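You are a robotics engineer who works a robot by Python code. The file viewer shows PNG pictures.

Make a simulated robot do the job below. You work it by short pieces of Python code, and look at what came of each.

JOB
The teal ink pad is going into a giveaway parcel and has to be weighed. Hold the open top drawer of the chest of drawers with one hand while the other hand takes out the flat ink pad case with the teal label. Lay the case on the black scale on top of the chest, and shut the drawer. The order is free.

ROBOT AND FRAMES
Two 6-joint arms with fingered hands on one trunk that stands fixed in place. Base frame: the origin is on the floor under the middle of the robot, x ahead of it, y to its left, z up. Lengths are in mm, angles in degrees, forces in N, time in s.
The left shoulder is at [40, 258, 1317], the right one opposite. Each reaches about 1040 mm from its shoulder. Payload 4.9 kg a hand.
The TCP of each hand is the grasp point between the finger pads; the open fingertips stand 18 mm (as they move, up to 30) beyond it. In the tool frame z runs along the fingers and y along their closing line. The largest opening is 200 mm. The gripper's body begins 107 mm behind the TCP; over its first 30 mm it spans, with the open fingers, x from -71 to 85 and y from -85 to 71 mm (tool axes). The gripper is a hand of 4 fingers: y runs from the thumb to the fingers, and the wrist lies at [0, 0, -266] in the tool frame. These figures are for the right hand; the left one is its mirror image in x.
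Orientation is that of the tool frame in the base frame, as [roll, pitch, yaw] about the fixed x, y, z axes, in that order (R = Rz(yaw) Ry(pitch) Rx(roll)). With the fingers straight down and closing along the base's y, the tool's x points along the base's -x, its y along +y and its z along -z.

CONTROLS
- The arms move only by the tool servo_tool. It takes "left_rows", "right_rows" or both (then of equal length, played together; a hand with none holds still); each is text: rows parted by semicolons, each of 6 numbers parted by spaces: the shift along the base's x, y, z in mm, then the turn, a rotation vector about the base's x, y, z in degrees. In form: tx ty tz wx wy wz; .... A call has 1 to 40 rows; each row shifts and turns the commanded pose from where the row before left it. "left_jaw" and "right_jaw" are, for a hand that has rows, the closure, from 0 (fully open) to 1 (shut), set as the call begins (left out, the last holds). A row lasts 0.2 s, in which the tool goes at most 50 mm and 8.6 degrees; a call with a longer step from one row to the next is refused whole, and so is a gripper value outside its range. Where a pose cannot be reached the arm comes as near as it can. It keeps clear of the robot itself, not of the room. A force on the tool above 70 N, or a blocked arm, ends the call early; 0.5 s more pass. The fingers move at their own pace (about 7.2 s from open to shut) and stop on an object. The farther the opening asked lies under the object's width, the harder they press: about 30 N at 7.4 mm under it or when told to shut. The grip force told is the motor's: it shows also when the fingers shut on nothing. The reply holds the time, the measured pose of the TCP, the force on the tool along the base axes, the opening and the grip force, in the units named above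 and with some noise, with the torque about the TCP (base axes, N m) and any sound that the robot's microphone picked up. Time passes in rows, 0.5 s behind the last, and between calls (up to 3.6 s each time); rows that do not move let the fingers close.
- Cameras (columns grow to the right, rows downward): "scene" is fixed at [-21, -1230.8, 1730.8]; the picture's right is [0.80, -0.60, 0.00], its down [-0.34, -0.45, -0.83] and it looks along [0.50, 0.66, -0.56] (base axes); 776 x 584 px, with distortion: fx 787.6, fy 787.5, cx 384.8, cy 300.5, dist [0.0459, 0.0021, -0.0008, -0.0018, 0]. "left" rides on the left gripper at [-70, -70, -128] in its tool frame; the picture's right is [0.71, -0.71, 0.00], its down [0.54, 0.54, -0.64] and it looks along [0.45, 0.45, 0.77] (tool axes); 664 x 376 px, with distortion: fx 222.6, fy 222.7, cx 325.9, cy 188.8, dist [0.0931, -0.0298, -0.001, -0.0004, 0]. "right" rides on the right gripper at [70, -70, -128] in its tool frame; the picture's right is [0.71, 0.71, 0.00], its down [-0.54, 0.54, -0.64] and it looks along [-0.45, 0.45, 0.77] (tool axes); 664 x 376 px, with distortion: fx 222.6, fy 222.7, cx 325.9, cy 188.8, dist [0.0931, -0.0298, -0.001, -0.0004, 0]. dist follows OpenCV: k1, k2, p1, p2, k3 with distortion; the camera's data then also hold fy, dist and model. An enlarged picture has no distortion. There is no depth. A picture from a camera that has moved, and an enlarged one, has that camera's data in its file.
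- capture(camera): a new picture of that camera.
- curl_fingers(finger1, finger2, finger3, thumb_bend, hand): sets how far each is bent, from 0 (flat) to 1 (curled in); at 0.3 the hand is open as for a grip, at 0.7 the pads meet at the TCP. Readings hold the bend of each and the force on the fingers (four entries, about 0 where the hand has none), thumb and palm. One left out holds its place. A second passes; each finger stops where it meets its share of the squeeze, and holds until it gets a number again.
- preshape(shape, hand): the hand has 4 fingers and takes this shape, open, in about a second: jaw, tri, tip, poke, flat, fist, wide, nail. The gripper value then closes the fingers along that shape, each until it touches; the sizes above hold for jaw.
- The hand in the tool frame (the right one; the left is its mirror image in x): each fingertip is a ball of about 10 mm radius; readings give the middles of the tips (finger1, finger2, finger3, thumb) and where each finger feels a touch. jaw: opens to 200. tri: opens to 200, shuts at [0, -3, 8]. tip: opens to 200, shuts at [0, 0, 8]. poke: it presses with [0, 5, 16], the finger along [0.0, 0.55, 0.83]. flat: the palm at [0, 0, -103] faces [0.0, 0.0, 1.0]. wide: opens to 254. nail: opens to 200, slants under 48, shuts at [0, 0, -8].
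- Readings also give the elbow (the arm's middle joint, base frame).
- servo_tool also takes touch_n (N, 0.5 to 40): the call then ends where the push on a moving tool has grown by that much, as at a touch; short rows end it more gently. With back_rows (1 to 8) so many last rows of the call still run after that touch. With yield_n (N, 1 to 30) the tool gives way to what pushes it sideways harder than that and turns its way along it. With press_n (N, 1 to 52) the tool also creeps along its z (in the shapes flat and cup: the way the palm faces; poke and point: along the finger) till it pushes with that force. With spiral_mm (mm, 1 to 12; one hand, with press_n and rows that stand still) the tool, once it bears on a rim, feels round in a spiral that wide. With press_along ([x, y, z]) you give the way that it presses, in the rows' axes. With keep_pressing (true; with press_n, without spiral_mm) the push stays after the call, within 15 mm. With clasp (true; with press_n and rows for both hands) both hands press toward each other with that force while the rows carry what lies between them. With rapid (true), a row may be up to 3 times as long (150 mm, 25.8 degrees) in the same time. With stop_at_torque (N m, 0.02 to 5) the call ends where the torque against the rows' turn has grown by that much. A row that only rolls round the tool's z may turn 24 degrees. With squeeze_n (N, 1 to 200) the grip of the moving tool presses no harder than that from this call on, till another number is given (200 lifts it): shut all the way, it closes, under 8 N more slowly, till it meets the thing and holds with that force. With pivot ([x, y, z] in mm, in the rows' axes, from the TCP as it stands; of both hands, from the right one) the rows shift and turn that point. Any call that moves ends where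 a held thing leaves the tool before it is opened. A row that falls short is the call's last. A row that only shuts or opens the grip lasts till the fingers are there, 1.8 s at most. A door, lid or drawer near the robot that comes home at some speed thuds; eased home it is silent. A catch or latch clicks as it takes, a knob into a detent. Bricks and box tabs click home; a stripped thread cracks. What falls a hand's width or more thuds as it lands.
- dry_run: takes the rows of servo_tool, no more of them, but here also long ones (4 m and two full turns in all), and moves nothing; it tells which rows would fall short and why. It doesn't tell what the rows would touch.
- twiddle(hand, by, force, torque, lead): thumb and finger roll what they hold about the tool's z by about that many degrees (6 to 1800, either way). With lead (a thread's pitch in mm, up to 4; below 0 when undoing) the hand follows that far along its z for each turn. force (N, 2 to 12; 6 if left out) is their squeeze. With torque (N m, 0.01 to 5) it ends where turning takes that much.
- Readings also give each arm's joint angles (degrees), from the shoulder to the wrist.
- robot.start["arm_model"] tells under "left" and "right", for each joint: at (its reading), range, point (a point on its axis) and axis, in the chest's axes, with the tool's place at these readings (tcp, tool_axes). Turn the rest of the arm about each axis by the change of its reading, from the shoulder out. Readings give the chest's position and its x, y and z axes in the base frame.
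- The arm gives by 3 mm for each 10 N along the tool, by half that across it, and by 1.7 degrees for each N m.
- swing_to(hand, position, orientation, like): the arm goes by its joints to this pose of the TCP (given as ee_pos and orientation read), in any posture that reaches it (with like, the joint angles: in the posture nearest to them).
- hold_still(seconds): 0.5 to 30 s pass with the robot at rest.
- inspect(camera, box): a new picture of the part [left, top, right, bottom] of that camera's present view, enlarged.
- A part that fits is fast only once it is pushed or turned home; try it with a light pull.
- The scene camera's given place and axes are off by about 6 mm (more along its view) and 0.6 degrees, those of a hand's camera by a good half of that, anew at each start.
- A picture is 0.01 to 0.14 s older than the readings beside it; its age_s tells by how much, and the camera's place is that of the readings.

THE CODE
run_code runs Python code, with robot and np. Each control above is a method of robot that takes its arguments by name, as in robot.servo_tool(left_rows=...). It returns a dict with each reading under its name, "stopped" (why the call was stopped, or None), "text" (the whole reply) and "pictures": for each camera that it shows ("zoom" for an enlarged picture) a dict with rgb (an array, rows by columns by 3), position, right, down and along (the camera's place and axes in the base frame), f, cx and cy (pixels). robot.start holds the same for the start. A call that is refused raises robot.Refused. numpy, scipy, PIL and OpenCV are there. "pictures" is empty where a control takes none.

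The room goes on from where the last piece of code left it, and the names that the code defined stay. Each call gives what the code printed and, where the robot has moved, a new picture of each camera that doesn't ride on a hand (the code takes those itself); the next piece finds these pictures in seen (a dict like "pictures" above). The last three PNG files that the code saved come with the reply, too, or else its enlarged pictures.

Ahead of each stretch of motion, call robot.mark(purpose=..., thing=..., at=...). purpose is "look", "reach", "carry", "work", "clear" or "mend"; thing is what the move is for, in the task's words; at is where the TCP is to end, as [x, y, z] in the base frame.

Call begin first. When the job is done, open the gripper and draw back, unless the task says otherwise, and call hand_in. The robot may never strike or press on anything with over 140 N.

Request:
begin()

```text
The code runs in /workdir/runs/start0.
clock: 0.0
left_ee_pos: [444.4, 405.0, 1130.7]
left_orientation: [-180.0, 0.1, 180.0]
left_force: [-0.5, 0.1, 0.3]
left_torque: [0.0, 0.01, -0.02]
left_width: 199.5
left_gripper_force: 0.1
left_shape: jaw
left_bend: [0.3, 0.3, 0.3, 0.3]
left_finger forces: [0.1, 0.0, 0.0, 0.0, 0.1, 0.1]
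left_fingertips: [[-110.4, 0.3, 7.3], [-0.3, 110.4, 8.3], [109.0, 0.5, 7.9], [0.3, -109.8, 7.8]]
left_joint angles: [-7.2, 131.4, 0.0, 121.0, -77.2, 74.9, -85.4]
left_elbow: [105.5, 538.5, 1558.9]
right_ee_pos: [486.3, -554.5, 1131.1]
right_orientation: [180.0, 0.1, 157.4]
right_force: [0.7, -0.1, 0.4]
right_torque: [0.01, 0.02, 0.01]
right_width: 199.9
right_gripper_force: 0.0
right_shape: jaw
right_bend: [0.3, 0.3, 0.3, 0.3]
right_finger forces: [0.0, 0.0, 0.0, 0.0, 0.1, 0.0]
right_fingertips: [[109.2, -0.5, 7.3], [0.3, 108.9, 7.9], [-109.5, -0.1, 7.9], [0.5, -109.6, 7.9]]
right_joint angles: [-8.7, 116.3, 0.0, 100.9, -92.7, 91.4, 95.5]
right_elbow: [97.4, -591.8, 1474.2]
chest position: [-1.1, 0.6, 1317.1]
chest axes: [[1.0, 0.0, 0.0], [0.0, 1.0, 0.0], [0.0, 0.0, 1.0]]
at 0 s; pictures: scene
```

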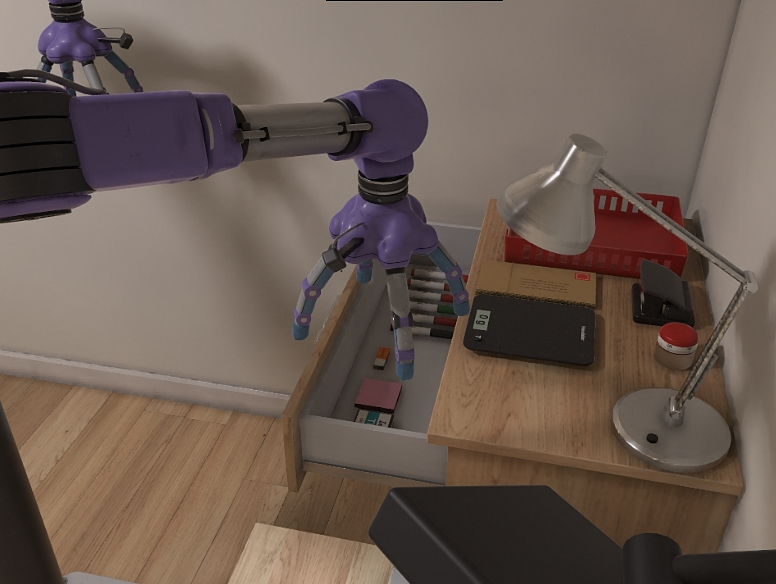

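```python
from PIL import Image
import cv2
print(robot.start.keys())
print(robot.start['arm_model'])
def save(p,name): Image.fromarray(p['rgb']).save(name)
S0=robot.start['pictures']['scene']
print({k:v for k,v in S0.items() if k!='rgb'})
L0=robot.capture(camera='left')['pictures']['left']; save(L0,'l0.png')
R0=robot.capture(camera='right')['pictures']['right']; save(R0,'r0.png')
Z0=robot.inspect(camera='scene',box=[270,230,530,500])['pictures']['zoom']; save(Z0,'z0.png')
for p in (L0,R0,Z0): print({k:v for k,v in p.items() if k!='rgb'},p['rgb'].shape)
```

```text
dict_keys(['stopped', 'text', 'clock', 'left_ee_pos', 'left_orientation', 'left_force', 'left_torque', 'left_width', 'left_gripper_force', 'left_shape', 'left_bend', 'left_finger forces', 'left_fingertips', 'left_joint angles', 'left_elbow', 'right_ee_pos', 'right_orientation', 'right_force', 'right_torque', 'right_width', 'right_gripper_force', 'right_shape', 'right_bend', 'right_finger forces', 'right_fingertips', 'right_joint angles', 'right_elbow', 'chest position', 'chest axes', 'pictures', 'arm_model'])
{'left': {'at': [-7.22, 131.37, 0.0, 120.97, -77.22, 74.92, -85.42], 'range': [[-66.0, 170.0], [-23.0, 147.0], [0.0, 0.0], [2.0, 144.0], [-164.0, 164.0], [-164.0, 164.0], [-172.0, 172.0]], 'point': [[40.0, 181.6, 0.0], [40.0, 258.1, 0.0], [49.3, 342.1, 73.4], [103.5, 538.1, 240.6], [225.4, 510.0, 200.2], [444.0, 405.6, 79.7], [444.0, 405.6, 24.7]], 'axis': [[0.0, -1.0, 0.0], [0.9921, 0.0, -0.1257], [0.0, 0.0, 0.0], [-0.0944, 0.661, -0.7445], [-0.8079, 0.3861, 0.4452], [0.0691, 0.8631, 0.5002], [-0.0001, -0.0001, 1.0]], 'slides': [False, False, False, False, False, False, False], 'tcp': [444.0, 405.6, -186.0], 'tool_axes': [[-1.0, 0.0, -0.0001], [0.0, 1.0, 0.0001], [0.0001, 0.0001, -1.0]]}, 'right': {'at':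 [-8.69, 116.34, 0.0, 100.94, -92.73, 91.41, 95.54], 'range': [[-66.0, 170.0], [-23.0, 147.0], [0.0, 0.0], [2.0, 144.0], [-164.0, 164.0], [-164.0, 164.0], [-172.0, 172.0]], 'point': [[40.0, -181.7, 0.0], [40.0, -258.1, 0.0], [47.5, -358.5, 49.1], [97.4, -592.6, 158.7], [227.7, -599.7, 142.4], [486.8, -553.7, 79.7], [486.8, -553.7, 24.7]], 'axis': [[0.0, -1.0, 0.0], [-0.9885, 0.0, 0.1512], [0.0, 0.0, 0.0], [0.1355, 0.4436, 0.8859], [0.9578, 0.17, -0.2316], [0.2543, 0.8278, -0.5], [0.0002, 0.0001, -1.0]], 'slides': [False, False, False, False, False, False, False], 'tcp': [486.8, -553.7, -186.0], 'tool_axes': [[-0.9231, 0.3845, -0.0001], [0.3845, 0.9231, 0.0002], [0.0002, 0.0001, -1.0]]}}
{'position': array([  -21. , -1230.8,  1730.8]), 'right': array([ 0.7984, -0.6021,  0.    ]), 'down': array([-0.3371, -0.4469, -0.8286]), 'along': array([ 0.4989,  0.6616, -0.5598]), 'f': 787.6, 'cx': 384.8, 'cy': 300.5, 'fy': 787.5, 'dist': array([ 0.0459,  0.0021, -0.0008, -0.0018,  0.    ]), 'model': 'radial', 'age_s': 0.02}
{'position': array([ 513.8,  334.5, 1259.1]), 'right': array([-0.7067, -0.7075, -0.    ]), 'down': array([-0.5415,  0.5409,  0.6435]), 'along': array([-0.4553,  0.4548, -0.7654]), 'f': 222.6, 'cx': 325.9, 'cy': 188.8, 'fy': 222.7, 'dist': array([ 0.0931, -0.0298, -0.001 , -0.0004,  0.    ]), 'model': 'radial', 'age_s': 0.025} (376, 664, 3)
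{'position': array([ 394.5, -590. , 1260.1]), 'right': array([-3.829e-01,  9.238e-01,  5.000e-04]), 'down': array([0.7075, 0.2929, 0.6432]), 'along': array([ 0.594 ,  0.2467, -0.7657]), 'f': 222.6, 'cx': 325.9, 'cy': 188.8, 'fy': 222.7, 'dist': array([ 0.0931, -0.0298, -0.001 , -0.0004,  0.    ]), 'model': 'radial', 'age_s': 0.016} (376, 664, 3)
{'position': array([  -21. , -1230.8,  1730.8]), 'right': array([ 0.7984, -0.6021,  0.    ]), 'down': array([-0.3371, -0.4469, -0.8286]), 'along': array([ 0.4989,  0.6616, -0.5598]), 'f': 1705.3, 'cx': 354.8, 'cy': 152.4, 'age_s': 0.02} (584, 776, 3)
at 0 s; pictures: l0.png, r0.png, z0.png
```

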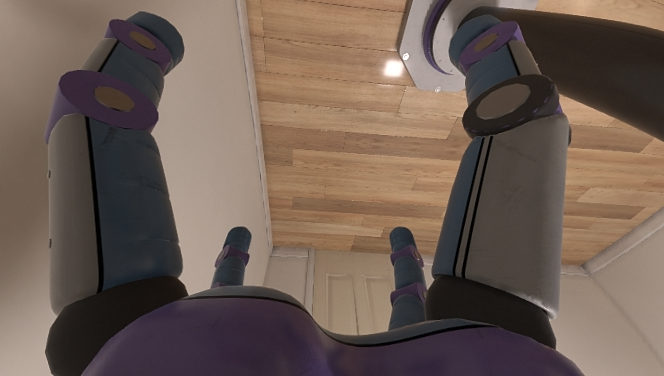

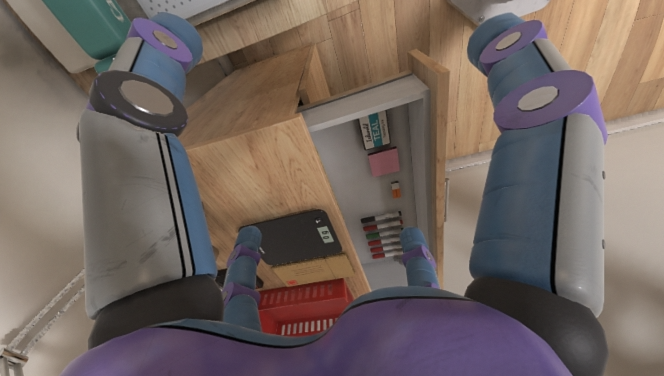

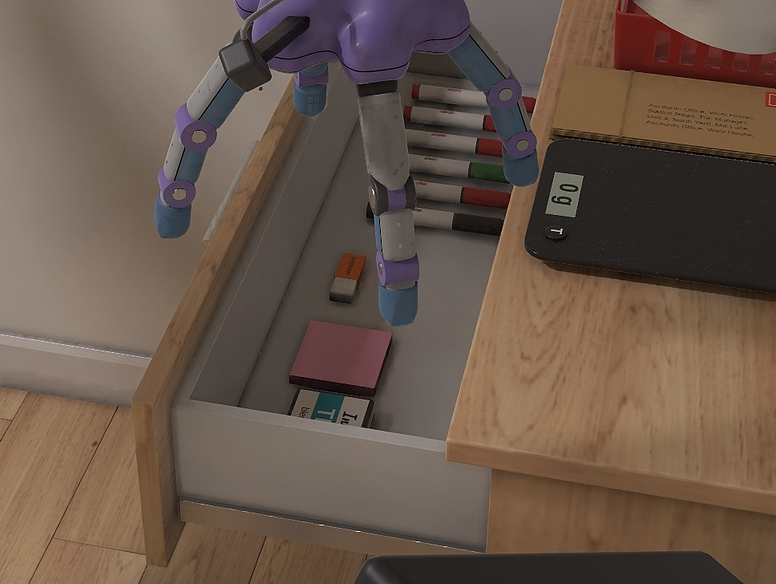

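```python
Z1=robot.inspect(camera='right',box=[290,40,470,220])['pictures']['zoom']; save(Z1,'z1.png')
Z2=robot.inspect(camera='right',box=[340,90,430,190])['pictures']['zoom']; save(Z2,'z2.png')
Z3=robot.inspect(camera='scene',box=[320,355,440,445])['pictures']['zoom']; save(Z3,'z3.png')
for p in (Z1,Z2,Z3): print({k:v for k,v in p.items() if k!='rgb'},p['rgb'].shape)
```

```text
{'position': array([ 394.5, -590. , 1260.1]), 'right': array([-3.829e-01,  9.238e-01,  5.000e-04]), 'down': array([0.7075, 0.2929, 0.6432]), 'along': array([ 0.594 ,  0.2467, -0.7657]), 'f': 480.6, 'cx': 219.8, 'cy': 309.5, 'age_s': 0.016} (377, 664, 3)
{'position': array([ 394.5, -590. , 1260.1]), 'right': array([-3.829e-01,  9.238e-01,  5.000e-04]), 'down': array([0.7075, 0.2929, 0.6432]), 'along': array([ 0.594 ,  0.2467, -0.7657]), 'f': 854.0, 'cx': 109.0, 'cy': 372.0, 'age_s': 0.016} (377, 664, 3)
{'position': array([  -21. , -1230.8,  1730.8]), 'right': array([ 0.7984, -0.6021,  0.    ]), 'down': array([-0.3371, -0.4469, -0.8286]), 'along': array([ 0.4989,  0.6616, -0.5598]), 'f': 5097.1, 'cx': 418.6, 'cy': -351.8, 'age_s': 0.02} (584, 776, 3)
at 0 s; pictures: z1.png, z2.png, z3.png
```

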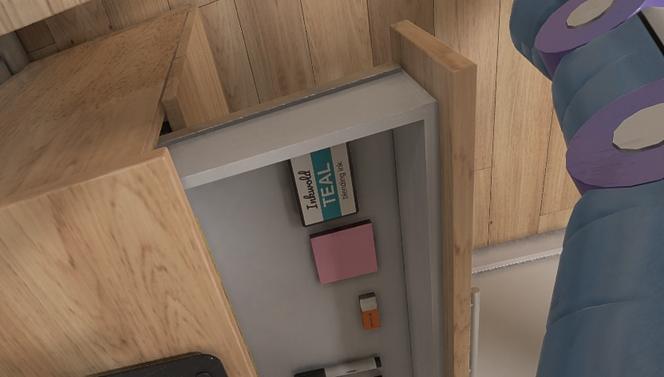

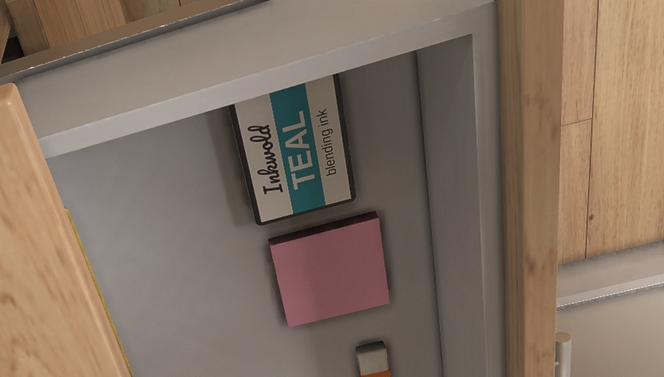

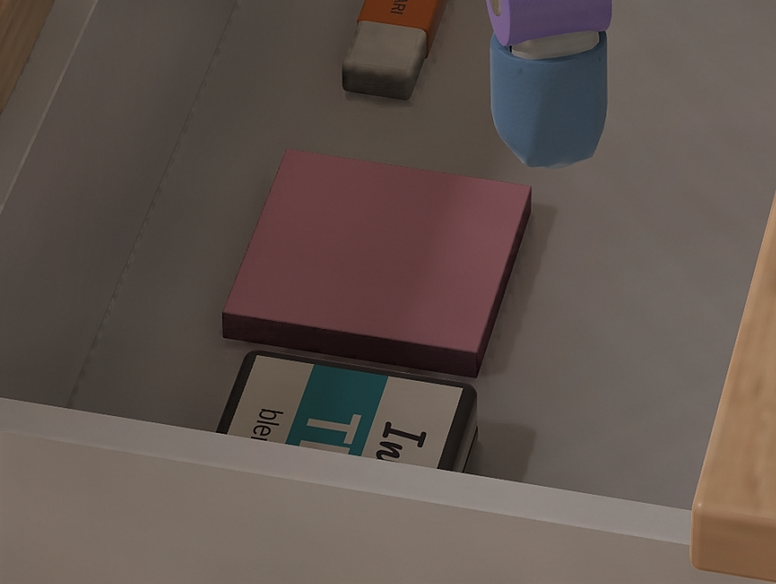

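```python
from scipy.spatial.transform import Rotation as Rot
np.set_printoptions(precision=1,suppress=True)
def ray(p,u,v):
    fy=p.get('fy',p['f'])
    if 'dist' in p:
        K=np.array([[p['f'],0,p['cx']],[0,fy,p['cy']],[0,0,1]])
        x,y=cv2.undistortPoints(np.array([[[u,v]]],float),K,np.array(p['dist'],float))[0,0]
    else: x,y=(u-p['cx'])/p['f'],(v-p['cy'])/fy
    d=x*np.array(p['right'])+y*np.array(p['down'])+np.array(p['along'])
    return np.array(p['position'],float),d/np.linalg.norm(d)
def tri(*obs):
    A=np.zeros((3,3));b=np.zeros(3);rs=[ray(*o) for o in obs]
    for o,d in rs:
        M=np.eye(3)-np.outer(d,d);A+=M;b+=M@o
    X=np.linalg.solve(A,b)
    return X,[round(float(np.linalg.norm(np.cross(X-o,d))),1) for o,d in rs]
def onz(p,u,v,z):
    o,d=ray(p,u,v);return o+d*(z-o[2])/d[2]
def proj(p,X):
    X=np.atleast_2d(np.array(X,float))-np.array(p['position'])
    c=np.stack([X@p['right'],X@p['down'],X@p['along']],1)
    K=np.array([[p['f'],0,p['cx']],[0,p.get('fy',p['f']),p['cy']],[0,0,1]])
    return cv2.projectPoints(c,np.zeros(3),np.zeros(3),K,np.array(p.get('dist',np.zeros(5)),float))[0][:,0]
pts={
'pink near-left(top)':((Z3,223,313),(Z2,379,218)),
'pink near-right':((Z3,478,353),(Z2,270,245)),
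'pink far-right':((Z3,531,186),(Z2,288,326)),
'pink far-left':((Z3,287,150),(Z2,389,303)),
'teal far-left':((Z3,314,364),(Z2,325,206)),
'teal far-right':((Z3,388,376),(Z2,293,213)),
'top corner':((Z0,447,441),(Z1,163,152)),
'front top outer':((Z0,132,403),(Z1,476,65)),
'front top inner':((Z0,153,405),(Z1,454,70)),
'front bottom outer':((Z0,147,563),(Z1,406,20)),
'box inner corner':((Z0,190,399),(Z1,425,120)),
}
for k,o in pts.items(): print(k,*tri(*o))
Z4=robot.inspect(camera='scene',box=[440,250,640,400])['pictures']['zoom']; save(Z4,'z4.png')
Z5=robot.inspect(camera='right',box=[230,190,380,300])['pictures']['zoom']; save(Z5,'z5.png')
Z6=robot.inspect(camera='right',box=[350,160,480,300])['pictures']['zoom']; save(Z6,'z6.png')
```

```text
pink near-left(top) [ 595.8 -313.3  754.6] [3.8, 3.8]
pink near-right [ 645.7 -367.8  749.9] [4.4, 4.4]
pink far-right [ 702.2 -320.4  750.6] [4.5, 4.5]
pink far-left [ 651.5 -267.5  756.4] [3.9, 3.9]
teal far-left [ 598.  -355.6  764. ] [3.4, 3.4]
teal far-right [ 611.  -372.2  764. ] [3.9, 3.9]
top corner [ 547.9 -576.1  902.9] [4.2, 4.2]
front top outer [ 406.7 -389.1  883.4] [2.9, 2.9]
front top inner [ 415.5 -403.5  887.1] [3.3, 3.3]
front bottom outer [ 405.7 -389.8  715.7] [2.7, 2.7]
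box inner corner [ 457.1 -384.2  855.8] [3.6, 3.6]
at 0 s; pictures: z4.png, z5.png, z6.png
```

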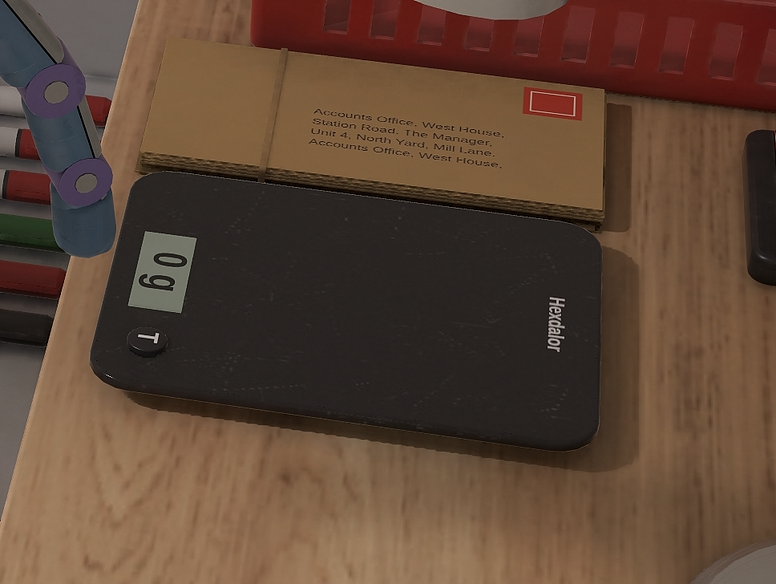

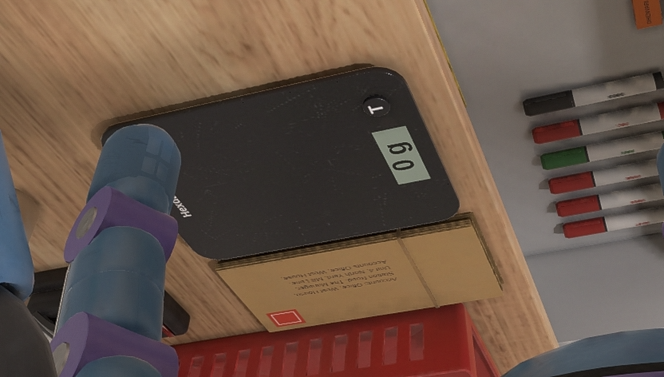

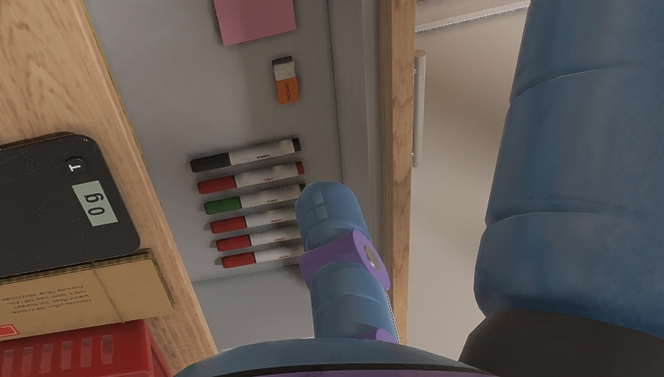

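```python
pts.update({
'disp1':((Z4,145,232),(Z5,430,179)),
'disp2':((Z4,197,238),(Z5,398,185)),
'disp3':((Z4,182,313),(Z5,371,133)),
'disp4':((Z4,128,306),(Z5,405,126)),
'T':((Z4,148,338),(Z5,375,108)),
'stamp':((Z4,553,103),(Z5,286,318)),
'env corner':((Z4,166,39),(Z5,501,295)),
'env corner2':((Z4,603,210),(Z5,218,270)),
})
for k,o in pts.items(): print(k,*tri(*o))
Z7=robot.inspect(camera='scene',box=[280,250,400,370])['pictures']['zoom']; save(Z7,'z7.png')
Z8=robot.inspect(camera='right',box=[415,160,475,240])['pictures']['zoom']; save(Z8,'z8.png')
Z9=robot.inspect(camera='scene',box=[280,160,500,390])['pictures']['zoom']; save(Z9,'z9.png')
```

```text
pink near-left(top) [ 595.8 -313.3  754.6] [3.8, 3.8]
pink near-right [ 645.7 -367.8  749.9] [4.4, 4.4]
pink far-right [ 702.2 -320.4  750.6] [4.5, 4.5]
pink far-left [ 651.5 -267.5  756.4] [3.9, 3.9]
teal far-left [ 598.  -355.6  764. ] [3.4, 3.4]
teal far-right [ 611.  -372.2  764. ] [3.9, 3.9]
top corner [ 547.9 -576.1  902.9] [4.2, 4.2]
front top outer [ 406.7 -389.1  883.4] [2.9, 2.9]
front top inner [ 415.5 -403.5  887.1] [3.3, 3.3]
front bottom outer [ 405.7 -389.8  715.7] [2.7, 2.7]
box inner corner [ 457.1 -384.2  855.8] [3.6, 3.6]
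disp1 [ 822.2 -390.8  911.7] [2.5, 2.5]
disp2 [ 837.4 -409.9  912.3] [2.6, 2.6]
disp3 [ 789.7 -449.9  913.2] [3.0, 3.0]
disp4 [ 773.9 -431.2  913.2] [3.0, 3.0]
T [ 760.7 -458.3  917.2] [3.1, 3.1]
stamp [1068.2 -425.6  906.7] [2.6, 2.6]
env corner [ 957.  -261.9  906.1] [2.3, 2.3]
env corner2 [1016.  -502.4  904.7] [2.9, 2.9]
at 0 s; pictures: z7.png, z8.png, z9.png
```

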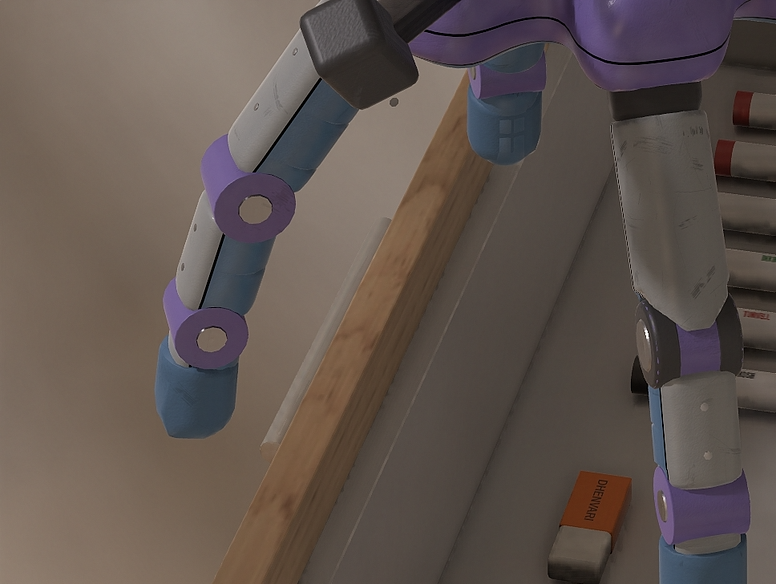

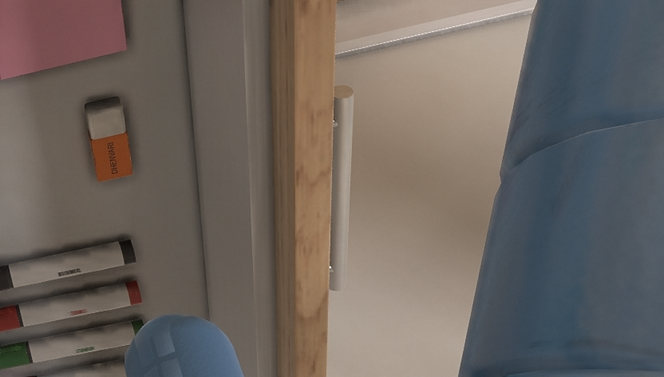

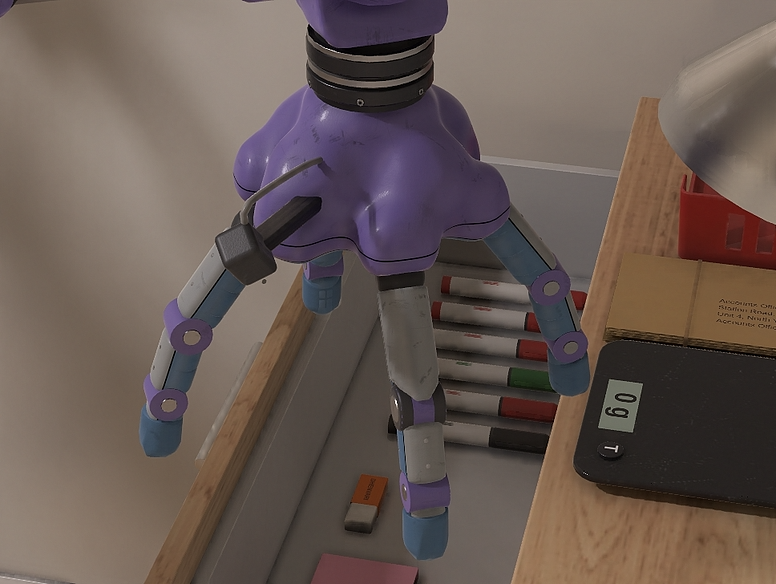

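```python
def Rof(o): return Rot.from_euler('xyz',o,degrees=True).as_matrix()
st=robot.start
Rr=Rof(st['right_orientation']); pr=np.array(st['right_ee_pos'])
tips=np.array(st['right_fingertips'])@Rr.T+pr
print(tips); print(proj(Z9,tips)); print(proj(Z7,tips))
print('wrist',proj(Z9,pr+Rr@np.array([0,0,-211])), proj(Z9,R0['position']))
pts.update({'h near':((Z7,270,449),(Z8,343,92)),'h far':((Z7,388,224),(Z8,337,288)),
'eraser1':((Z7,581,471),(Z8,133,174)),'eraser2':((Z7,631,478),(Z8,98,181))})
for k in ['h near','h far','eraser1','eraser2']: print(k,*tri(*pts[k]))
a=onz(Z0,447,441,900);b=onz(Z9,640,98,900);print(a,b,np.degrees(np.arctan2(*(b-a)[1::-1])),np.linalg.norm(b-a))
c=onz(S0,743,489,900);print(c,np.degrees(np.arctan2(*(c-a)[1::-1])),np.linalg.norm(c-a))
a=onz(Z0,132,403,880);b=onz(Z7,467,75,880);print(a,b,np.degrees(np.arctan2(*(b-a)[1::-1])))
a=onz(Z1,476,65,880);b=onz(Z6,408,343,880);print(a,b,np.degrees(np.arctan2(*(b-a)[1::-1])))
a=onz(Z1,163,152,900);b=onz(Z5,552,345,900);print(a,b,np.degrees(np.arctan2(*(b-a)[1::-1])))
Z10=robot.inspect(camera='scene',box=[0,0,200,150])['pictures']['zoom']; save(Z10,'z10.png')
Z11=robot.inspect(camera='scene',box=[460,110,776,480])['pictures']['zoom']; save(Z11,'z11.png')
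Z12=robot.inspect(camera='right',box=[0,0,330,376])['pictures']['zoom']; save(Z12,'z12.png')
```

```text
[[ 385.3 -513.  1123.6]
 [ 527.9 -453.9 1123.2]
 [ 587.4 -596.7 1123.4]
 [ 443.7 -655.5 1123.2]]
[[162.6 445.3]
 [322.1 305. ]
 [570.1 384. ]
 [426.3 544.5]]
[[199.6 416.1]
 [505.  147.5]
 [979.8 298.7]
 [704.5 606. ]]
wrist [[369.   26.8]] [[253.6 274.7]]
h near [ 593.8 -194.3  826.3] [2.0, 2.0]
h far [ 687.8 -137.3  863.8] [3.8, 3.8]
eraser1 [ 735.3 -203.9  753. ] [4.6, 4.6]
eraser2 [ 749.6 -220.3  752.4] [4.4, 4.4]
[ 554.6 -574.   900. ] [1168.3  -58.   900. ] 40.05917881666251 801.7884794112082
[ 834.5 -918.6  900. ] -50.918304646403946 443.93463217826155
[ 409.7 -388.7  880. ] [768.1 -86.7 880. ] 40.11698143248196
[ 404.9 -384.7  880. ] [946.1  72.4 880. ] 40.18698931605092
[ 544.7 -574.7  900. ] [1027.6 -170.4  900. ] 39.937588948823276
at 0 s; pictures: z10.png, z11.png, z12.png
```

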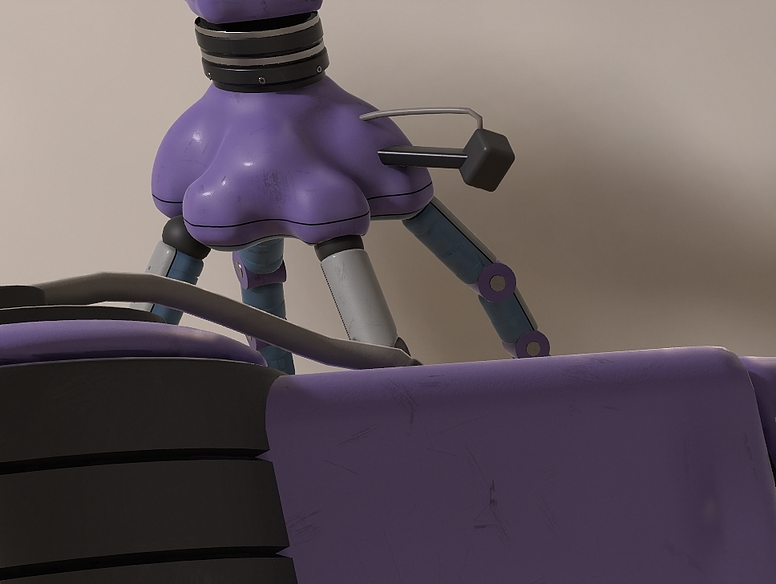

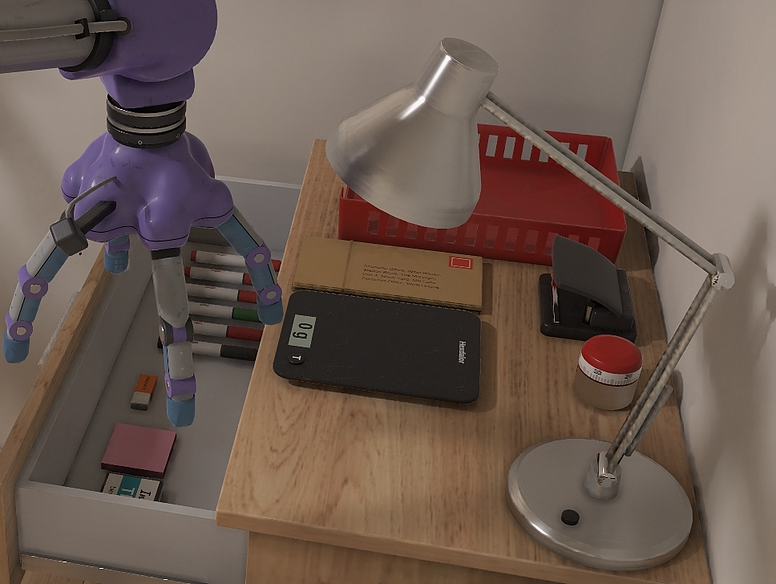

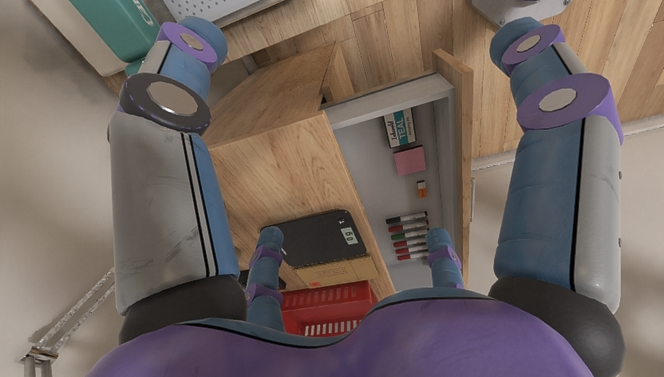

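```python
th=np.radians(40.0);U=np.array([np.cos(th),np.sin(th),0]);N=np.array([-np.sin(th),np.cos(th),0]);Zv=np.array([0,0,1.])
O=np.array([548,-575,0.]);M=np.stack([U,N,Zv],1)
def C(X): return (np.array(X)-O)@M
def B(c): return O+np.array(c,float)@M.T
for k,o in pts.items(): print(k,C(tri(*o)[0]))
print('lamp elbow',tri((S0,748,281),(R0,13,356)),C(tri((S0,748,281),(R0,13,356))[0]))
print('lamp base',C(onz(Z11,600,498,915)))
print('cams',C(S0['position']),C(R0['position']),'shoulders',C([40,258,1317]),C([40,-258,1317]))
Z13=robot.inspect(camera='right',box=[0,260,120,376])['pictures']['zoom']; save(Z13,'z13.png')
Z14=robot.inspect(camera='scene',box=[600,250,776,480])['pictures']['zoom']; save(Z14,'z14.png')
Z15=robot.inspect(camera='scene',box=[480,120,660,270])['pictures']['zoom']; save(Z15,'z15.png')
```

```text
pink near-left(top) [204.8 169.7 754.6]
pink near-right [208.   95.9 749.9]
pink far-right [281.8  95.9 750.6]
pink far-left [277.  169.  756.4]
teal far-left [179.3 135.9 764. ]
teal far-right [178.6 114.8 764. ]
top corner [ -0.8  -0.8 902.9]
front top outer [ 11.2 233.3 883.4]
front top inner [  8.7 216.5 887.1]
front bottom outer [ 10.  233.3 715.7]
box inner corner [ 53.  204.6 855.8]
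disp1 [328.5 -35.2 911.7]
disp2 [327.8 -59.6 912.3]
disp3 [265.5 -59.5 913.2]
disp4 [265.5 -35.1 913.2]
T [237.9 -47.3 917.2]
stamp [ 494.6 -219.9  906.7]
env corner [514.6 -23.1 906.1]
env corner2 [ 405.2 -245.2  904.7]
h near [279.8 262.2 826.3]
h far [388.5 245.4 863.8]
eraser1 [382.  163.9 753. ]
eraser2 [382.4 142.2 752.4]
lamp elbow (array([ 880.4, -821.6, 1169.9]), [3.3, 3.3]) [  96.1 -402.6 1169.9]
lamp base [  88.9 -356.9  915. ]
cams [-857.4 -136.6 1730.8] [-127.2   87.2 1260.1] shoulders [ 146.3  964.7 1317. ] [-185.4  569.4 1317. ]
at 0 s; pictures: z13.png, z14.png, z15.png
```

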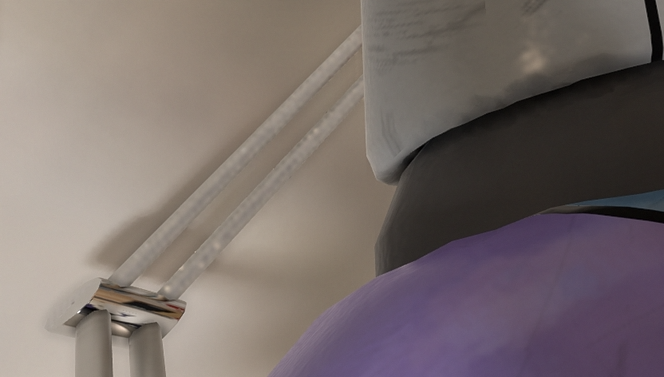

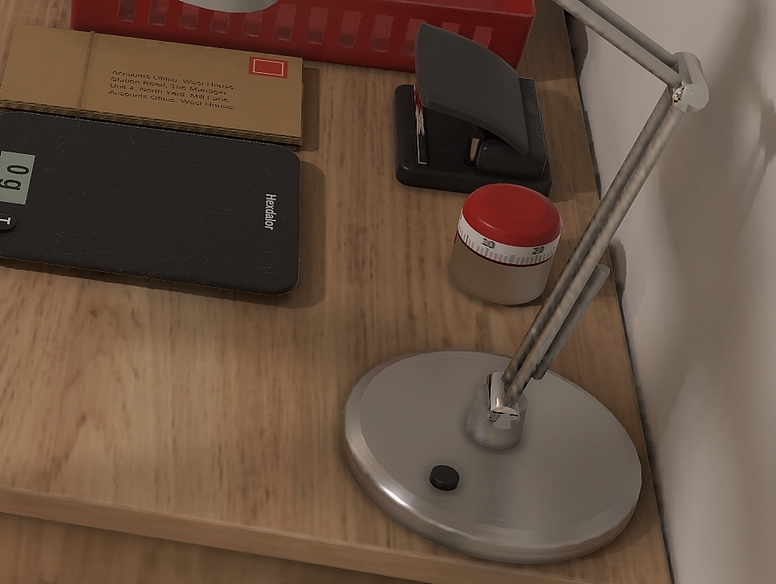

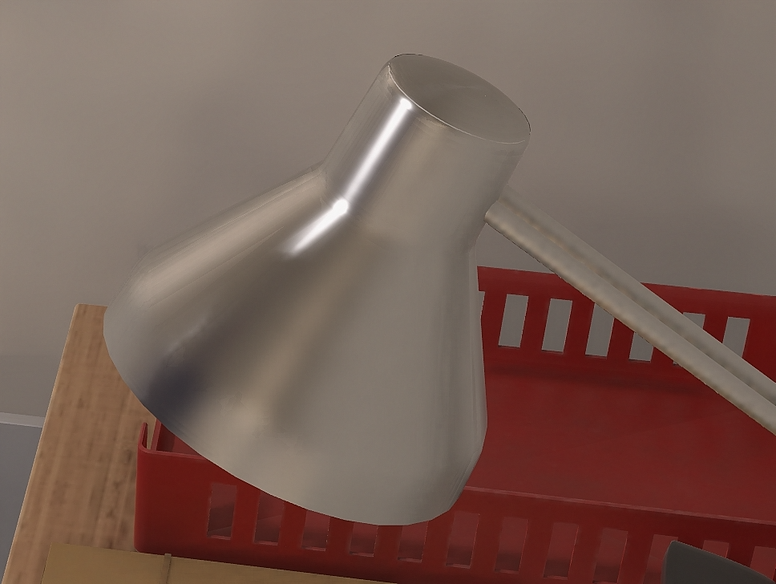

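```python
def onplane(p,u,v,ax,val):
    o,d=ray(p,u,v);oc=C(o);dc=d@M;return oc+dc*(val-oc[ax])/dc[ax]
print('elbow ends',C(tri((Z14,693,96),(Z13,80,305))[0]),C(tri((Z14,683,64),(Z13,177,325))[0]))
print(C(onz(Z13,80,305,1170)),C(onz(Z13,177,325,1170)),C(onz(Z14,693,96,1170)),C(onz(Z14,683,64,1170)))
for uu in (60,90,130):
    print(uu,[onplane(Z15,*q,0,uu) for q in [(104,322),(465,490),(460,98),(495,205)]])
print('scale corners',[C(onz(Z4,*q,913)) for q in [(132,168),(603,222),(600,450),(85,380)]])
print('case',[C(onz(Z2,*q,764)) for q in [(257,225),(357,198),(228,104),(338,75)]])
print('case',[C(onz(Z3,*q,764)) for q in [(248,349),(478,385)]])
print('pink bottom',onplane(Z3,223,337,0,206),onplane(Z3,223,313,0,206))
print('side wall top',[C(onz(Z1,*q,856)) for q in [(185,189),(425,120),(181,177),(437,103)]])
print('side wall top',[C(onz(Z0,*q,856)) for q in [(190,399),(445,441),(172,406),(445,451)]])
for zz in (780,800,815,830):
    print(zz,'handle',C(onz(Z8,343,92,zz)),C(onz(Z8,337,288,zz)),C(onz(Z7,270,449,zz)),C(onz(Z7,388,224,zz)))
```

```text
elbow ends [  81.  -404.1 1172.1] [ 115.4 -404.4 1170.5]
[  83.4 -411.  1170. ] [ 114.8 -404.  1170. ] [  86.4 -405.4 1170. ] [ 117.8 -404.9 1170. ]
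60 [array([  60. ,  -72.5, 1268. ]), array([  60. , -195.5, 1220.3]), array([  60. , -174.7, 1356.4]), array([  60. , -190.2, 1322.2])]
90 [array([  90. ,  -70.4, 1252.9]), array([  90. , -197.5, 1203.6]), array([  90. , -176. , 1344.1]), array([  90. , -192. , 1308.9])]
130 [array([ 130. ,  -67.6, 1232.7]), array([ 130. , -200. , 1181.3]), array([ 130. , -177.6, 1327.8]), array([ 130. , -194.3, 1291. ])]
scale corners [array([383.5, -22.4, 913. ]), array([ 387.5, -244.6,  913. ]), array([ 212.3, -244.9,  913. ]), array([211.6, -24.8, 913. ])]
case [array([178.5,  94. , 764. ]), array([178.2, 159.7, 764. ]), array([ 91.4,  93.5, 764. ]), array([ 93.5, 158.9, 764. ])]
case [array([182.9, 152.5, 764. ]), array([182.8,  86.2, 764. ])]
pink bottom [206.  166.3 745.6] [206.  166.1 754.8]
side wall top [array([ 51. ,  -1.8, 856. ]), array([ 52.8, 208.2, 856. ]), array([ 39. ,  -1.2, 856. ]), array([ 41.7, 218. , 856. ])]
side wall top [array([ 52.4, 200.8, 856. ]), array([ 51.1,   5. , 856. ]), array([ 42. , 211.6, 856. ]), array([ 40.9,   3.1, 856. ])]
780 handle [323.6 283.3 780. ] [497.5 283.7 780. ] [337.3 280.3 780. ] [508.7 278.  780. ]
800 handle [304.8 275.1 800. ] [471.4 275.5 800. ] [312.2 271.5 800. ] [480.  269.3 800. ]
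815 handle [290.7 269.  815. ] [451.9 269.3 815. ] [293.3 264.9 815. ] [458.5 262.8 815. ]
830 handle [276.6 262.8 830. ] [432.4 263.2 830. ] [274.5 258.3 830. ] [436.9 256.2 830. ]
at 0 s; pictures: none, as the robot has not moved
```

```python
def on_tool_plane(p,u,v,pos,R,ax=1):
    o,d=ray(p,u,v);o=(o-pos)@R;d=d@R;return o-d*o[ax]/d[ax]
for q in [(191,336),(167,405),(160,456),(551,289),(571,348),(570,394),(497,222)]: print(q,on_tool_plane(Z9,*q,pr+Rr@np.array([0,-11 if q[1] in(336,405,289,348) else 0,0]),Rr))
print('case centre',C(onz(Z2,301,150,764)))
print('wall',C(onz(S0,0,372,0)),C(onz(S0,280,415,0)),C(onz(L0,272,240,0)))
print('carcass edge',onplane(Z0,492,475,0,12),onplane(Z0,486,550,0,12),'lower front',onplane(Z1,178,96,0,10),onplane(Z1,163,101,0,10),onplane(Z1,198,8,0,10))
def Rx(a):return Rot.from_euler('x',a,degrees=True).as_matrix()
def Ry(a):return Rot.from_euler('y',a,degrees=True).as_matrix()
def Rz(a):return Rot.from_euler('z',a,degrees=True).as_matrix()
def down(xang): return Rz(xang)@Rx(180)   # chest frame, tool x at that angle
from scipy.spatial.transform import Slerp
from scipy.special import comb
cmd={h:[np.array(st[h+'_ee_pos'],float),Rof(st[h+'_orientation'])] for h in('left','right')}
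def ease(t): return 0.5-0.5*np.cos(np.pi*t)
def path(p0,R0_,ctrl,R1,n,rs=(0,1)):
    P=np.array([p0]+list(ctrl),float);k=len(P)-1
    sl=Slerp([0,1],Rot.from_matrix([R0_,R1]));out=[]
    for i in range(1,n+1):
        s=ease(i/n)
        p=sum(comb(k,j)*s**j*(1-s)**(k-j)*P[j] for j in range(k+1))
        out.append((p,sl(ease(np.clip((i/n-rs[0])/(rs[1]-rs[0]),0,1))).as_matrix()))
    return out
def rows_of(p0,R0_,poses):
    rr=[];p,R=p0,R0_
    for q,Q in poses:
        rr.append(np.r_[q-p,Rot.from_matrix(Q@R.T).as_rotvec(degrees=True)]);p,R=q,Q
    rr=np.array(rr)
    return '; '.join(' '.join('%.3f'%v for v in r) for r in rr),np.linalg.norm(rr[:,:3],axis=1).max(),np.linalg.norm(rr[:,3:],axis=1).max()
RL=M@Rx(-75)@down(135)
print('left z',RL[:,2]@M,'cam',(RL@np.array([-70,-70,-128]))@M)
bar=np.array([400,273,797.])
preL=B(bar)-RL[:,2]*(9+70)
PL=path(*cmd['left'],[preL-RL[:,2]*120,preL],RL,26,(0,0.9))
t,a,b=rows_of(*cmd['left'],PL);print(a,b,preL)
print(robot.dry_run(left_rows=t)['text'])
TILT=29
RG=M@Ry(TILT)@down(180); print('right z',RG[:,2]@M,'y',RG[:,1]@M)
RP=Rz(90)@RG
g=B([130,125,757])-RG[:,2]*19; pl=B([297,-137,926])-RP[:,2]*19
t,a,b=rows_of(*cmd['right'],[(g+[0,0,150],RG),(g,RG),(g+[0,0,220],RG),(pl+[0,0,50],RP),(pl,RP)])
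print(robot.dry_run(right_rows=t))
```

```text
(191, 336) [ 92.6   0.  -63.3]
(167, 405) [106.8   0.  -24.7]
(160, 456) [110.9   0.   14.1]
(551, 289) [-91.7   0.  -61.1]
(571, 348) [-104.5    0.   -23.1]
(570, 394) [-109.8    0.    14.5]
(497, 222) [-65.3   0.  -98. ]
case centre [134.1 130.5 764. ]
wall [ 916.9 1622.2    0. ] [920.2 619.8   0. ] [ 898.5 2419.4    0. ]
carcass edge [ 12.  -35.6 868.3] [ 12.  -34.6 792.3] lower front [ 10.   -3.3 711.6] [ 10.  -20.8 711.4] [ 10.   -1.4 129. ]
left z [ 0.  -1.  -0.3] cam [ -0.   98.  128.8]
40.35422523689475 5.034012275634879 [629.9 -50.3 817.4]
left hand would fall short: row 8, 9, 10, 11, 12, 13, 14, 15, 16, 17, 18, 19, 20, 21, 22, 23, 24 (row 8: joint 2 at its end (1 is at the shoulder); short by 40.0 mm and 4.0 degrees; no clear posture reaches the last pose from here; it does with the tool turned by [-10.0, -5.0, -10.0] degrees about the base axes)
left fingertips at the last pose, as now bent (base frame): [[707.0, -21.0, 891.0], [681.0, 10.0, 740.0], [562.0, -90.0, 740.0], [588.0, -121.0, 891.0]]
right z [-0.5  0.  -0.9] y [0. 1. 0.]
{'stopped': None, 'text': 'right hand would fall short: row 1, 2, 3, 4, 5 (row 1: joint 2 at its end (1 is at the shoulder); short by 164.0 mm and 40.0 degrees; another posture of the arm reaches the last pose)\nright fingertips at the last pose, as now bent (base frame): [[922.0, -557.0, 988.0], [777.0, -554.0, 935.0], [800.0, -411.0, 882.0], [945.0, -413.0, 935.0]]', 'right hand would fall short': 'row 1, 2, 3, 4, 5 (row 1: joint 2 at its end (1 is at the shoulder); short by 164.0 mm and 40.0 degrees; another posture of the arm reaches the last pose)', 'right fingertips at the last pose, as now bent (base frame)': [[922.0, -557.0, 988.0], [777.0, -554.0, 935.0], [800.0, -411.0, 882.0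], [945.0, -413.0, 935.0]], 'pictures': {}}
at 0 s; pictures: scene
```

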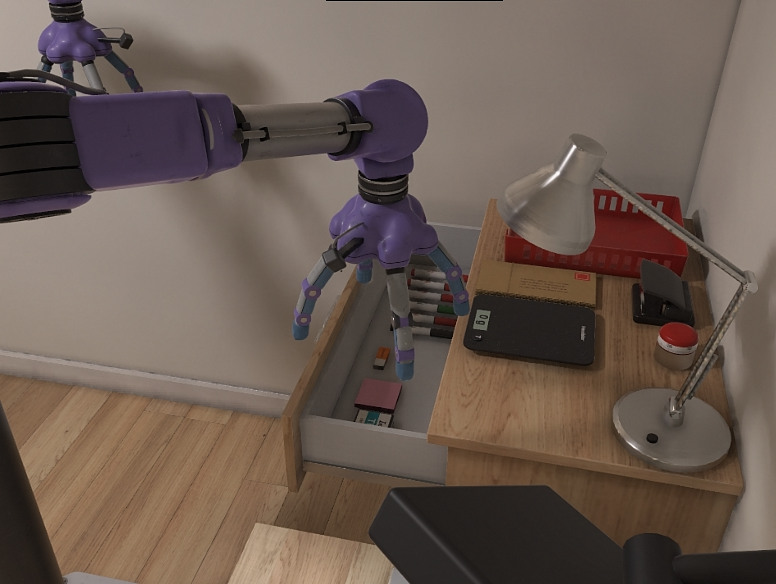

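```python
from scipy.optimize import least_squares
AM=st['arm_model'];CH=np.array([0,0,1317.])
def fk(h,q):
    m=AM[h];R=np.eye(3);t=np.zeros(3);P=[]
    for i in range(7):
        a=np.array(m['axis'][i]);p=np.array(m['point'][i]);P.append(R@p+t+CH)
        if np.linalg.norm(a)<.5: continue
        Ri=Rot.from_rotvec(a/np.linalg.norm(a)*np.radians(q[i]-m['at'][i])).as_matrix()
        t=R@(p-Ri@p)+t;R=R@Ri
    return R@np.array(m['tcp'])+t+CH,R@np.array(m['tool_axes']).T,np.array(P)
idx=[0,1,3,4,5,6]
def ik(h,p,R,q0):
    rg=np.array(AM[h]['range'])[idx]
    def full(x): q=np.zeros(7);q[idx]=x;return q
    def f(x):
        a,b,_=fk(h,full(x));return np.r_[a-p,300*Rot.from_matrix(b@R.T).as_rotvec()]
    s=least_squares(f,np.clip(np.array(q0,float)[idx],rg[:,0]+.01,rg[:,1]-.01),bounds=(rg[:,0],rg[:,1]),max_nfev=60)
    return full(s.x),np.linalg.norm(s.fun)
rng=np.random.default_rng(0)
def allik(h,p,R,n=24):
    rg=np.array(AM[h]['range']);S=[]
    for _ in range(n):
        q,e=ik(h,p,R,rng.uniform(rg[:,0],rg[:,1]))
        if e<1 and all(np.abs(q-s).max()>3 for s in S):S.append(q)
    return S
for nm,h,p,R in [('preL','left',preL,RL),('bar','left',B(bar)-RL[:,2]*9,RL),('g+150','right',g+[0,0,150],RG),('g','right',g,RG),('g+220','right',g+[0,0,220],RG),('pl','right',pl,RP)]:
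    print(nm,p,'wrist',p-266*R[:,2])
    for q in allik(h,p,R): print('   ',q,'elbow',fk(h,q)[2][3],C(fk(h,q)[2][3]))
```

```text
preL [629.9 -50.3 817.4] wrist [464.7 146.5 886.3]
    [  -0.1  -14.6    0.    84.4 -135.    56.8 -144.2] elbow [ 72.2 164.3 955.8] [110.7 872.2 955.8]
    [ -0.1 -14.6   0.   84.4  75.3 -56.8  66.1] elbow [ 72.2 164.2 955.8] [110.7 872.1 955.8]
bar [ 673.3 -102.1  799.3] wrist [508.2  94.7 868.2]
    [   8.6  -17.7    0.    70.1 -131.9   50.2 -147.4] elbow [125.8 145.  970.3] [139.4 822.9 970.3]
    [  8.6 -17.7   0.   70.1  74.5 -50.2  59. ] elbow [125.8 145.  970.4] [139.4 822.9 970.4]
g+150 [ 574.3 -389.8  923.6] wrist [ 673.1 -306.9 1156.3]
g [ 574.3 -389.8  773.6] wrist [ 673.1 -306.9 1006.3]
    [ 33.9   4.6   0.   57.8 103.  147.8 -16.9] elbow [ 274.7 -287.8 1026.5] [ -24.7  395.7 1026.5]
    [  33.9    4.6    0.    57.8   43.  -147.8  -76.9] elbow [ 274.7 -287.7 1026.5] [ -24.7  395.7 1026.5]
g+220 [ 574.3 -389.8  993.6] wrist [ 673.1 -306.9 1226.3]
pl [ 857.7 -482.   942.6] wrist [ 774.8 -383.2 1175.3]
    [ 62.1   9.9   0.   32.4 139.6  87.2 -71.8] elbow [ 380.3 -322.4 1174. ] [  33.9  301.4 1174. ]
    [ 62.1   9.9   0.   32.4  10.4 -87.1 159.1] elbow [ 380.3 -322.3 1173.9] [  33.9  301.4 1173.9]
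at 0 s; pictures: none, as the robot has not moved
```

```python
qL0=np.array(st['left_joint angles']);qR0=np.array(st['right_joint angles'])
for ub,pit,yw in [(400,15,0),(425,15,0),(425,15,-8),(425,15,-15),(400,15,-15),(425,25,0),(425,25,-8),(425,30,-10),(425,5,-10)]:
    R=M@Rz(yw)@Rx(-90+pit)@down(135)
    for back in (9,80):
        p=B([ub,273,797])-R[:,2]*back
        q,e=ik('left',p,R,[5,-15,0,75,-135,55,-145])
        tx=robot.dry_run(left_rows=rows_of(*cmd['left'],[(p,R)])[0])['text'].split('\n')[0]
        print(ub,pit,yw,back,q,round(e,1),fk('left',q)[2][3],tx[tx.find('degrees;')+8:])
```

```text
400 15 0 9 [   8.6  -17.7    0.    70.1 -131.9   50.2 -147.4] 0.0 [125.8 145.  970.3]  no clear posture reaches the last pose from here)
400 15 0 80 [  -0.2  -14.5    0.    84.6 -135.    56.9 -144.1] 0.0 [ 71.5 164.6 955.6]  no clear posture reaches the last pose from here; it does with the tool turned by [-10.0, -5.0, -10.0] degrees about the base axes)
425 15 0 9 [  11.7  -15.3    0.    67.1 -129.3   50.2 -147.5] 0.0 [145.  159.5 971.2]  no clear posture reaches the last pose from here; it does with the tool turned by [-3.0, 3.0, -14.0] degrees about the base axes)
425 15 0 80 [   2.8  -11.9    0.    82.  -132.5   56.6 -143.5] 0.0 [ 90.4 181.3 953.8]  no clear posture reaches the last pose from here; it does with the tool turned by [-10.0, -5.0, -10.0] degrees about the base axes)
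425 15 -8 9 [  16.7  -12.3    0.    61.4 -128.1   59.3 -153.3] 0.0 [176.3 178.9 977.2]  no clear posture reaches the last pose from here; it does with the tool turned by [8.0, 8.0, -10.0] degrees about the base axes)
425 15 -8 80 [   8.7   -7.7    0.    75.7 -130.    65.5 -149.2] 0.0 [128.5 208.  956.5]  another posture of the arm reaches the last pose)
425 15 -15 9 [  22.   -10.1    0.    54.6 -127.6   67.1 -159.2] 0.0 [208.1 192.9 988.6]  another posture of the arm reaches the last pose)
425 15 -15 80 [  14.7   -5.     0.    68.5 -128.8   73.4 -155.3] 0.0 [166.  225.5 965.8]  another posture of the arm reaches the last pose)
400 15 -15 9 [  18.5  -12.     0.    59.  -130.2   66.9 -157.9] 0.0 [187.1 180.4 981.4]  no clear posture reaches the last pose from here; it does with the tool turned by [8.0, 7.0, -10.0] degrees about the base axes)
400 15 -15 80 [  11.5   -7.     0.    72.3 -131.1   73.3 -154.4] 0.0 [146.  212.5 960.6]  another posture of the arm reaches the last pose)
425 25 0 9 [  12.1  -17.8    0.    72.4 -152.2   55.4 -131.8] 0.0 [146.6 144.2 976.4]  no clear posture reaches the last pose from here; it does with the tool turned by [10.0, 21.0, -19.0] degrees about the base axes)
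425 25 0 80 [   4.   -15.3    0.    88.  -155.6   64.5 -130.5] 0.0 [ 98.  159.7 960.2]  no clear posture reaches the last pose from here; it does with the tool turned by [-11.0, -3.0, -10.0] degrees about the base axes)
425 25 -8 9 [  16.7  -14.5    0.    67.4 -148.4   63.2 -139.6] 0.0 [175.4 164.4 980.5]  no clear posture reaches the last pose from here)
425 25 -8 80 [   9.6  -10.7    0.    82.3 -150.7   71.9 -137.3] 0.0 [133.6 188.9 960.9]  no clear posture reaches the last pose from here; it does with the tool turned by [-11.0, -2.0, -10.0] degrees about the base axes)
425 30 -10 9 [  18.6  -15.1    0.    67.8 -157.    68.1 -136.7] 0.0 [186.1 160.6 986.1]  no clear posture reaches the last pose from here)
425 30 -10 80 [  12.2  -11.6    0.    82.7 -159.5   78.  -135.4] 0.0 [149.6 183.3 966.7]  no clear posture reaches the last pose from here; it does with the tool turned by [-12.0, -1.0, -9.0] degrees about the base axes)
425 5 -10 9 [  20.5  -10.     0.    49.7 -108.9   62.7 -172. ] 1.4 [199.1 193.3 984.1]  another posture of the arm reaches the last pose)
425 5 -10 80 [  12.1   -5.2    0.    62.9 -110.1   67.4 -167.9] 0.0 [150.1 224.6 960.5]  another posture of the arm reaches the last pose)
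at 0 s; pictures: scene
```

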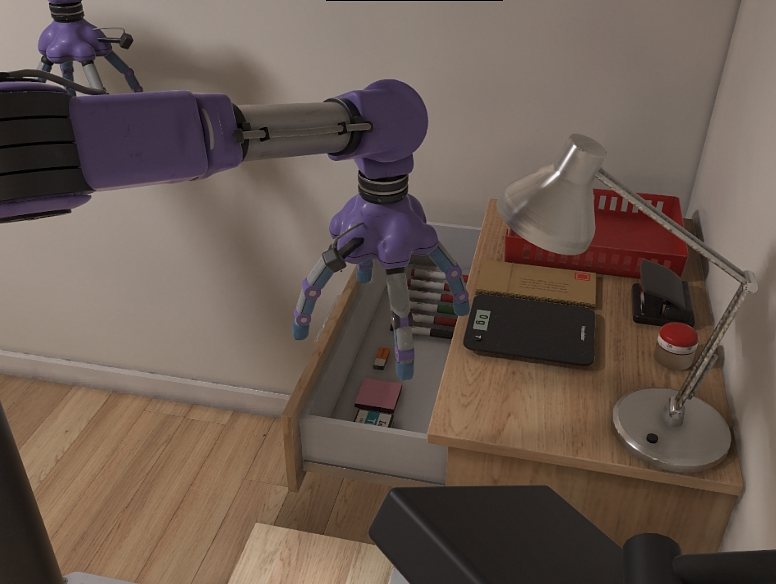

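```python
RL=M@Rz(-17)@Rx(-90+12)@down(135)
bar=np.array([425,273,797.])
for back in (0,9,110):
    p=B(bar)-RL[:,2]*back
    q,e=ik('left',p,RL,[5,-15,0,75,-135,55,-145])
    tx=robot.dry_run(left_rows=rows_of(*cmd['left'],[(p,RL)])[0])['text'].split('\n')[0]
    print(back,q,round(e,1),tx[tx.find('degrees;')+8:])
qL1=q;preL=p
def show(h,qa,qb,n=10):
    a=fk(h,qa)[0];b=fk(h,qb)[0];d=(b-a)/np.linalg.norm(b-a)
    for s in np.linspace(0,1,n+1):
        p,R,P=fk(h,qa+(qb-qa)*s)
        print(round(s,2),'tcp',C(p),'wrist',C(P[5]),'elbow',C(P[3]),'z',np.round(R[:,2]@M*10,0),'dev',round(np.linalg.norm(np.cross(p-a,d))))
show('left',qL0,qL1)
for tilt,dz,yw in [(20,170,20),(10,200,0),(25,200,45)]:
    R=M@Rz(yw)@Ry(tilt)@down(180);p=B([140,125,757+dz])-R[:,2]*19
    for q in allik('right',p,R):
        print(tilt,dz,yw,q)
        if q[5]<0: show('right',qR0,q)
```

```text
0 [  25.6   -9.6    0.    46.8 -121.6   68.4 -166.5] 0.0  another posture of the arm reaches the last pose)
9 [  24.4   -9.     0.    49.1 -122.2   69.3 -165.7] 0.0  another posture of the arm reaches the last pose)
110 [  14.5   -1.3    0.    67.3 -122.6   77.2 -160.4] 0.0  another posture of the arm reaches the last pose)
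0.0 tcp [ 550.5  818.  1131.1] wrist [ 550.4  818.  1396.8] elbow [ 374.8 1138.3 1557.8] z [  0.   0. -10.] dev 0
0.1 tcp [ 593.6  803.2 1129.1] wrist [ 594.   854.7 1389.7] elbow [ 394.7 1185.9 1489.4] z [ -0.  -2. -10.] dev 45
0.2 tcp [ 633.7  794.4 1117.1] wrist [ 633.7  891.7 1364.4] elbow [ 406.9 1216.9 1411. ] z [ 0. -4. -9.] dev 87
0.3 tcp [ 667.5  786.5 1092.2] wrist [ 667.   922.8 1320.3] elbow [ 411.3 1229.3 1327.1] z [ 0. -5. -9.] dev 124
0.4 tcp [ 691.4  773.6 1053.8] wrist [ 691.3  941.8 1259.5] elbow [ 407.9 1222.4 1242.4] z [ 0. -6. -8.] dev 157
0.5 tcp [ 701.7  749.5 1003.9] wrist [ 704.2  943.  1185.9] elbow [ 396.6 1196.5 1162.1] z [-0. -7. -7.] dev 183
0.6 tcp [695.2 709.2 947.6] wrist [ 703.2  922.6 1105.7] elbow [ 377.8 1153.3 1090.8] z [-0. -8. -6.] dev 196
0.7 tcp [668.7 649.7 892.3] wrist [ 686.6  878.4 1026.4] elbow [ 351.8 1095.8 1032.5] z [-1. -9. -5.] dev 191
0.8 tcp [620.5 571.4 846.7] wrist [652.9 811.3 956.3] elbow [ 319.1 1027.6  990.6] z [-1. -9. -4.] dev 160
0.9 tcp [549.5 477.8 819.9] wrist [601.5 724.6 903.4] elbow [280.6 953.3 967.5] z [-2. -9. -3.] dev 97
1.0 tcp [456.5 375.9 819.9] wrist [532.5 624.4 875.1] elbow [237.  877.8 964.1] z [-3. -9. -2.] dev 0
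at 0 s; pictures: scene
```

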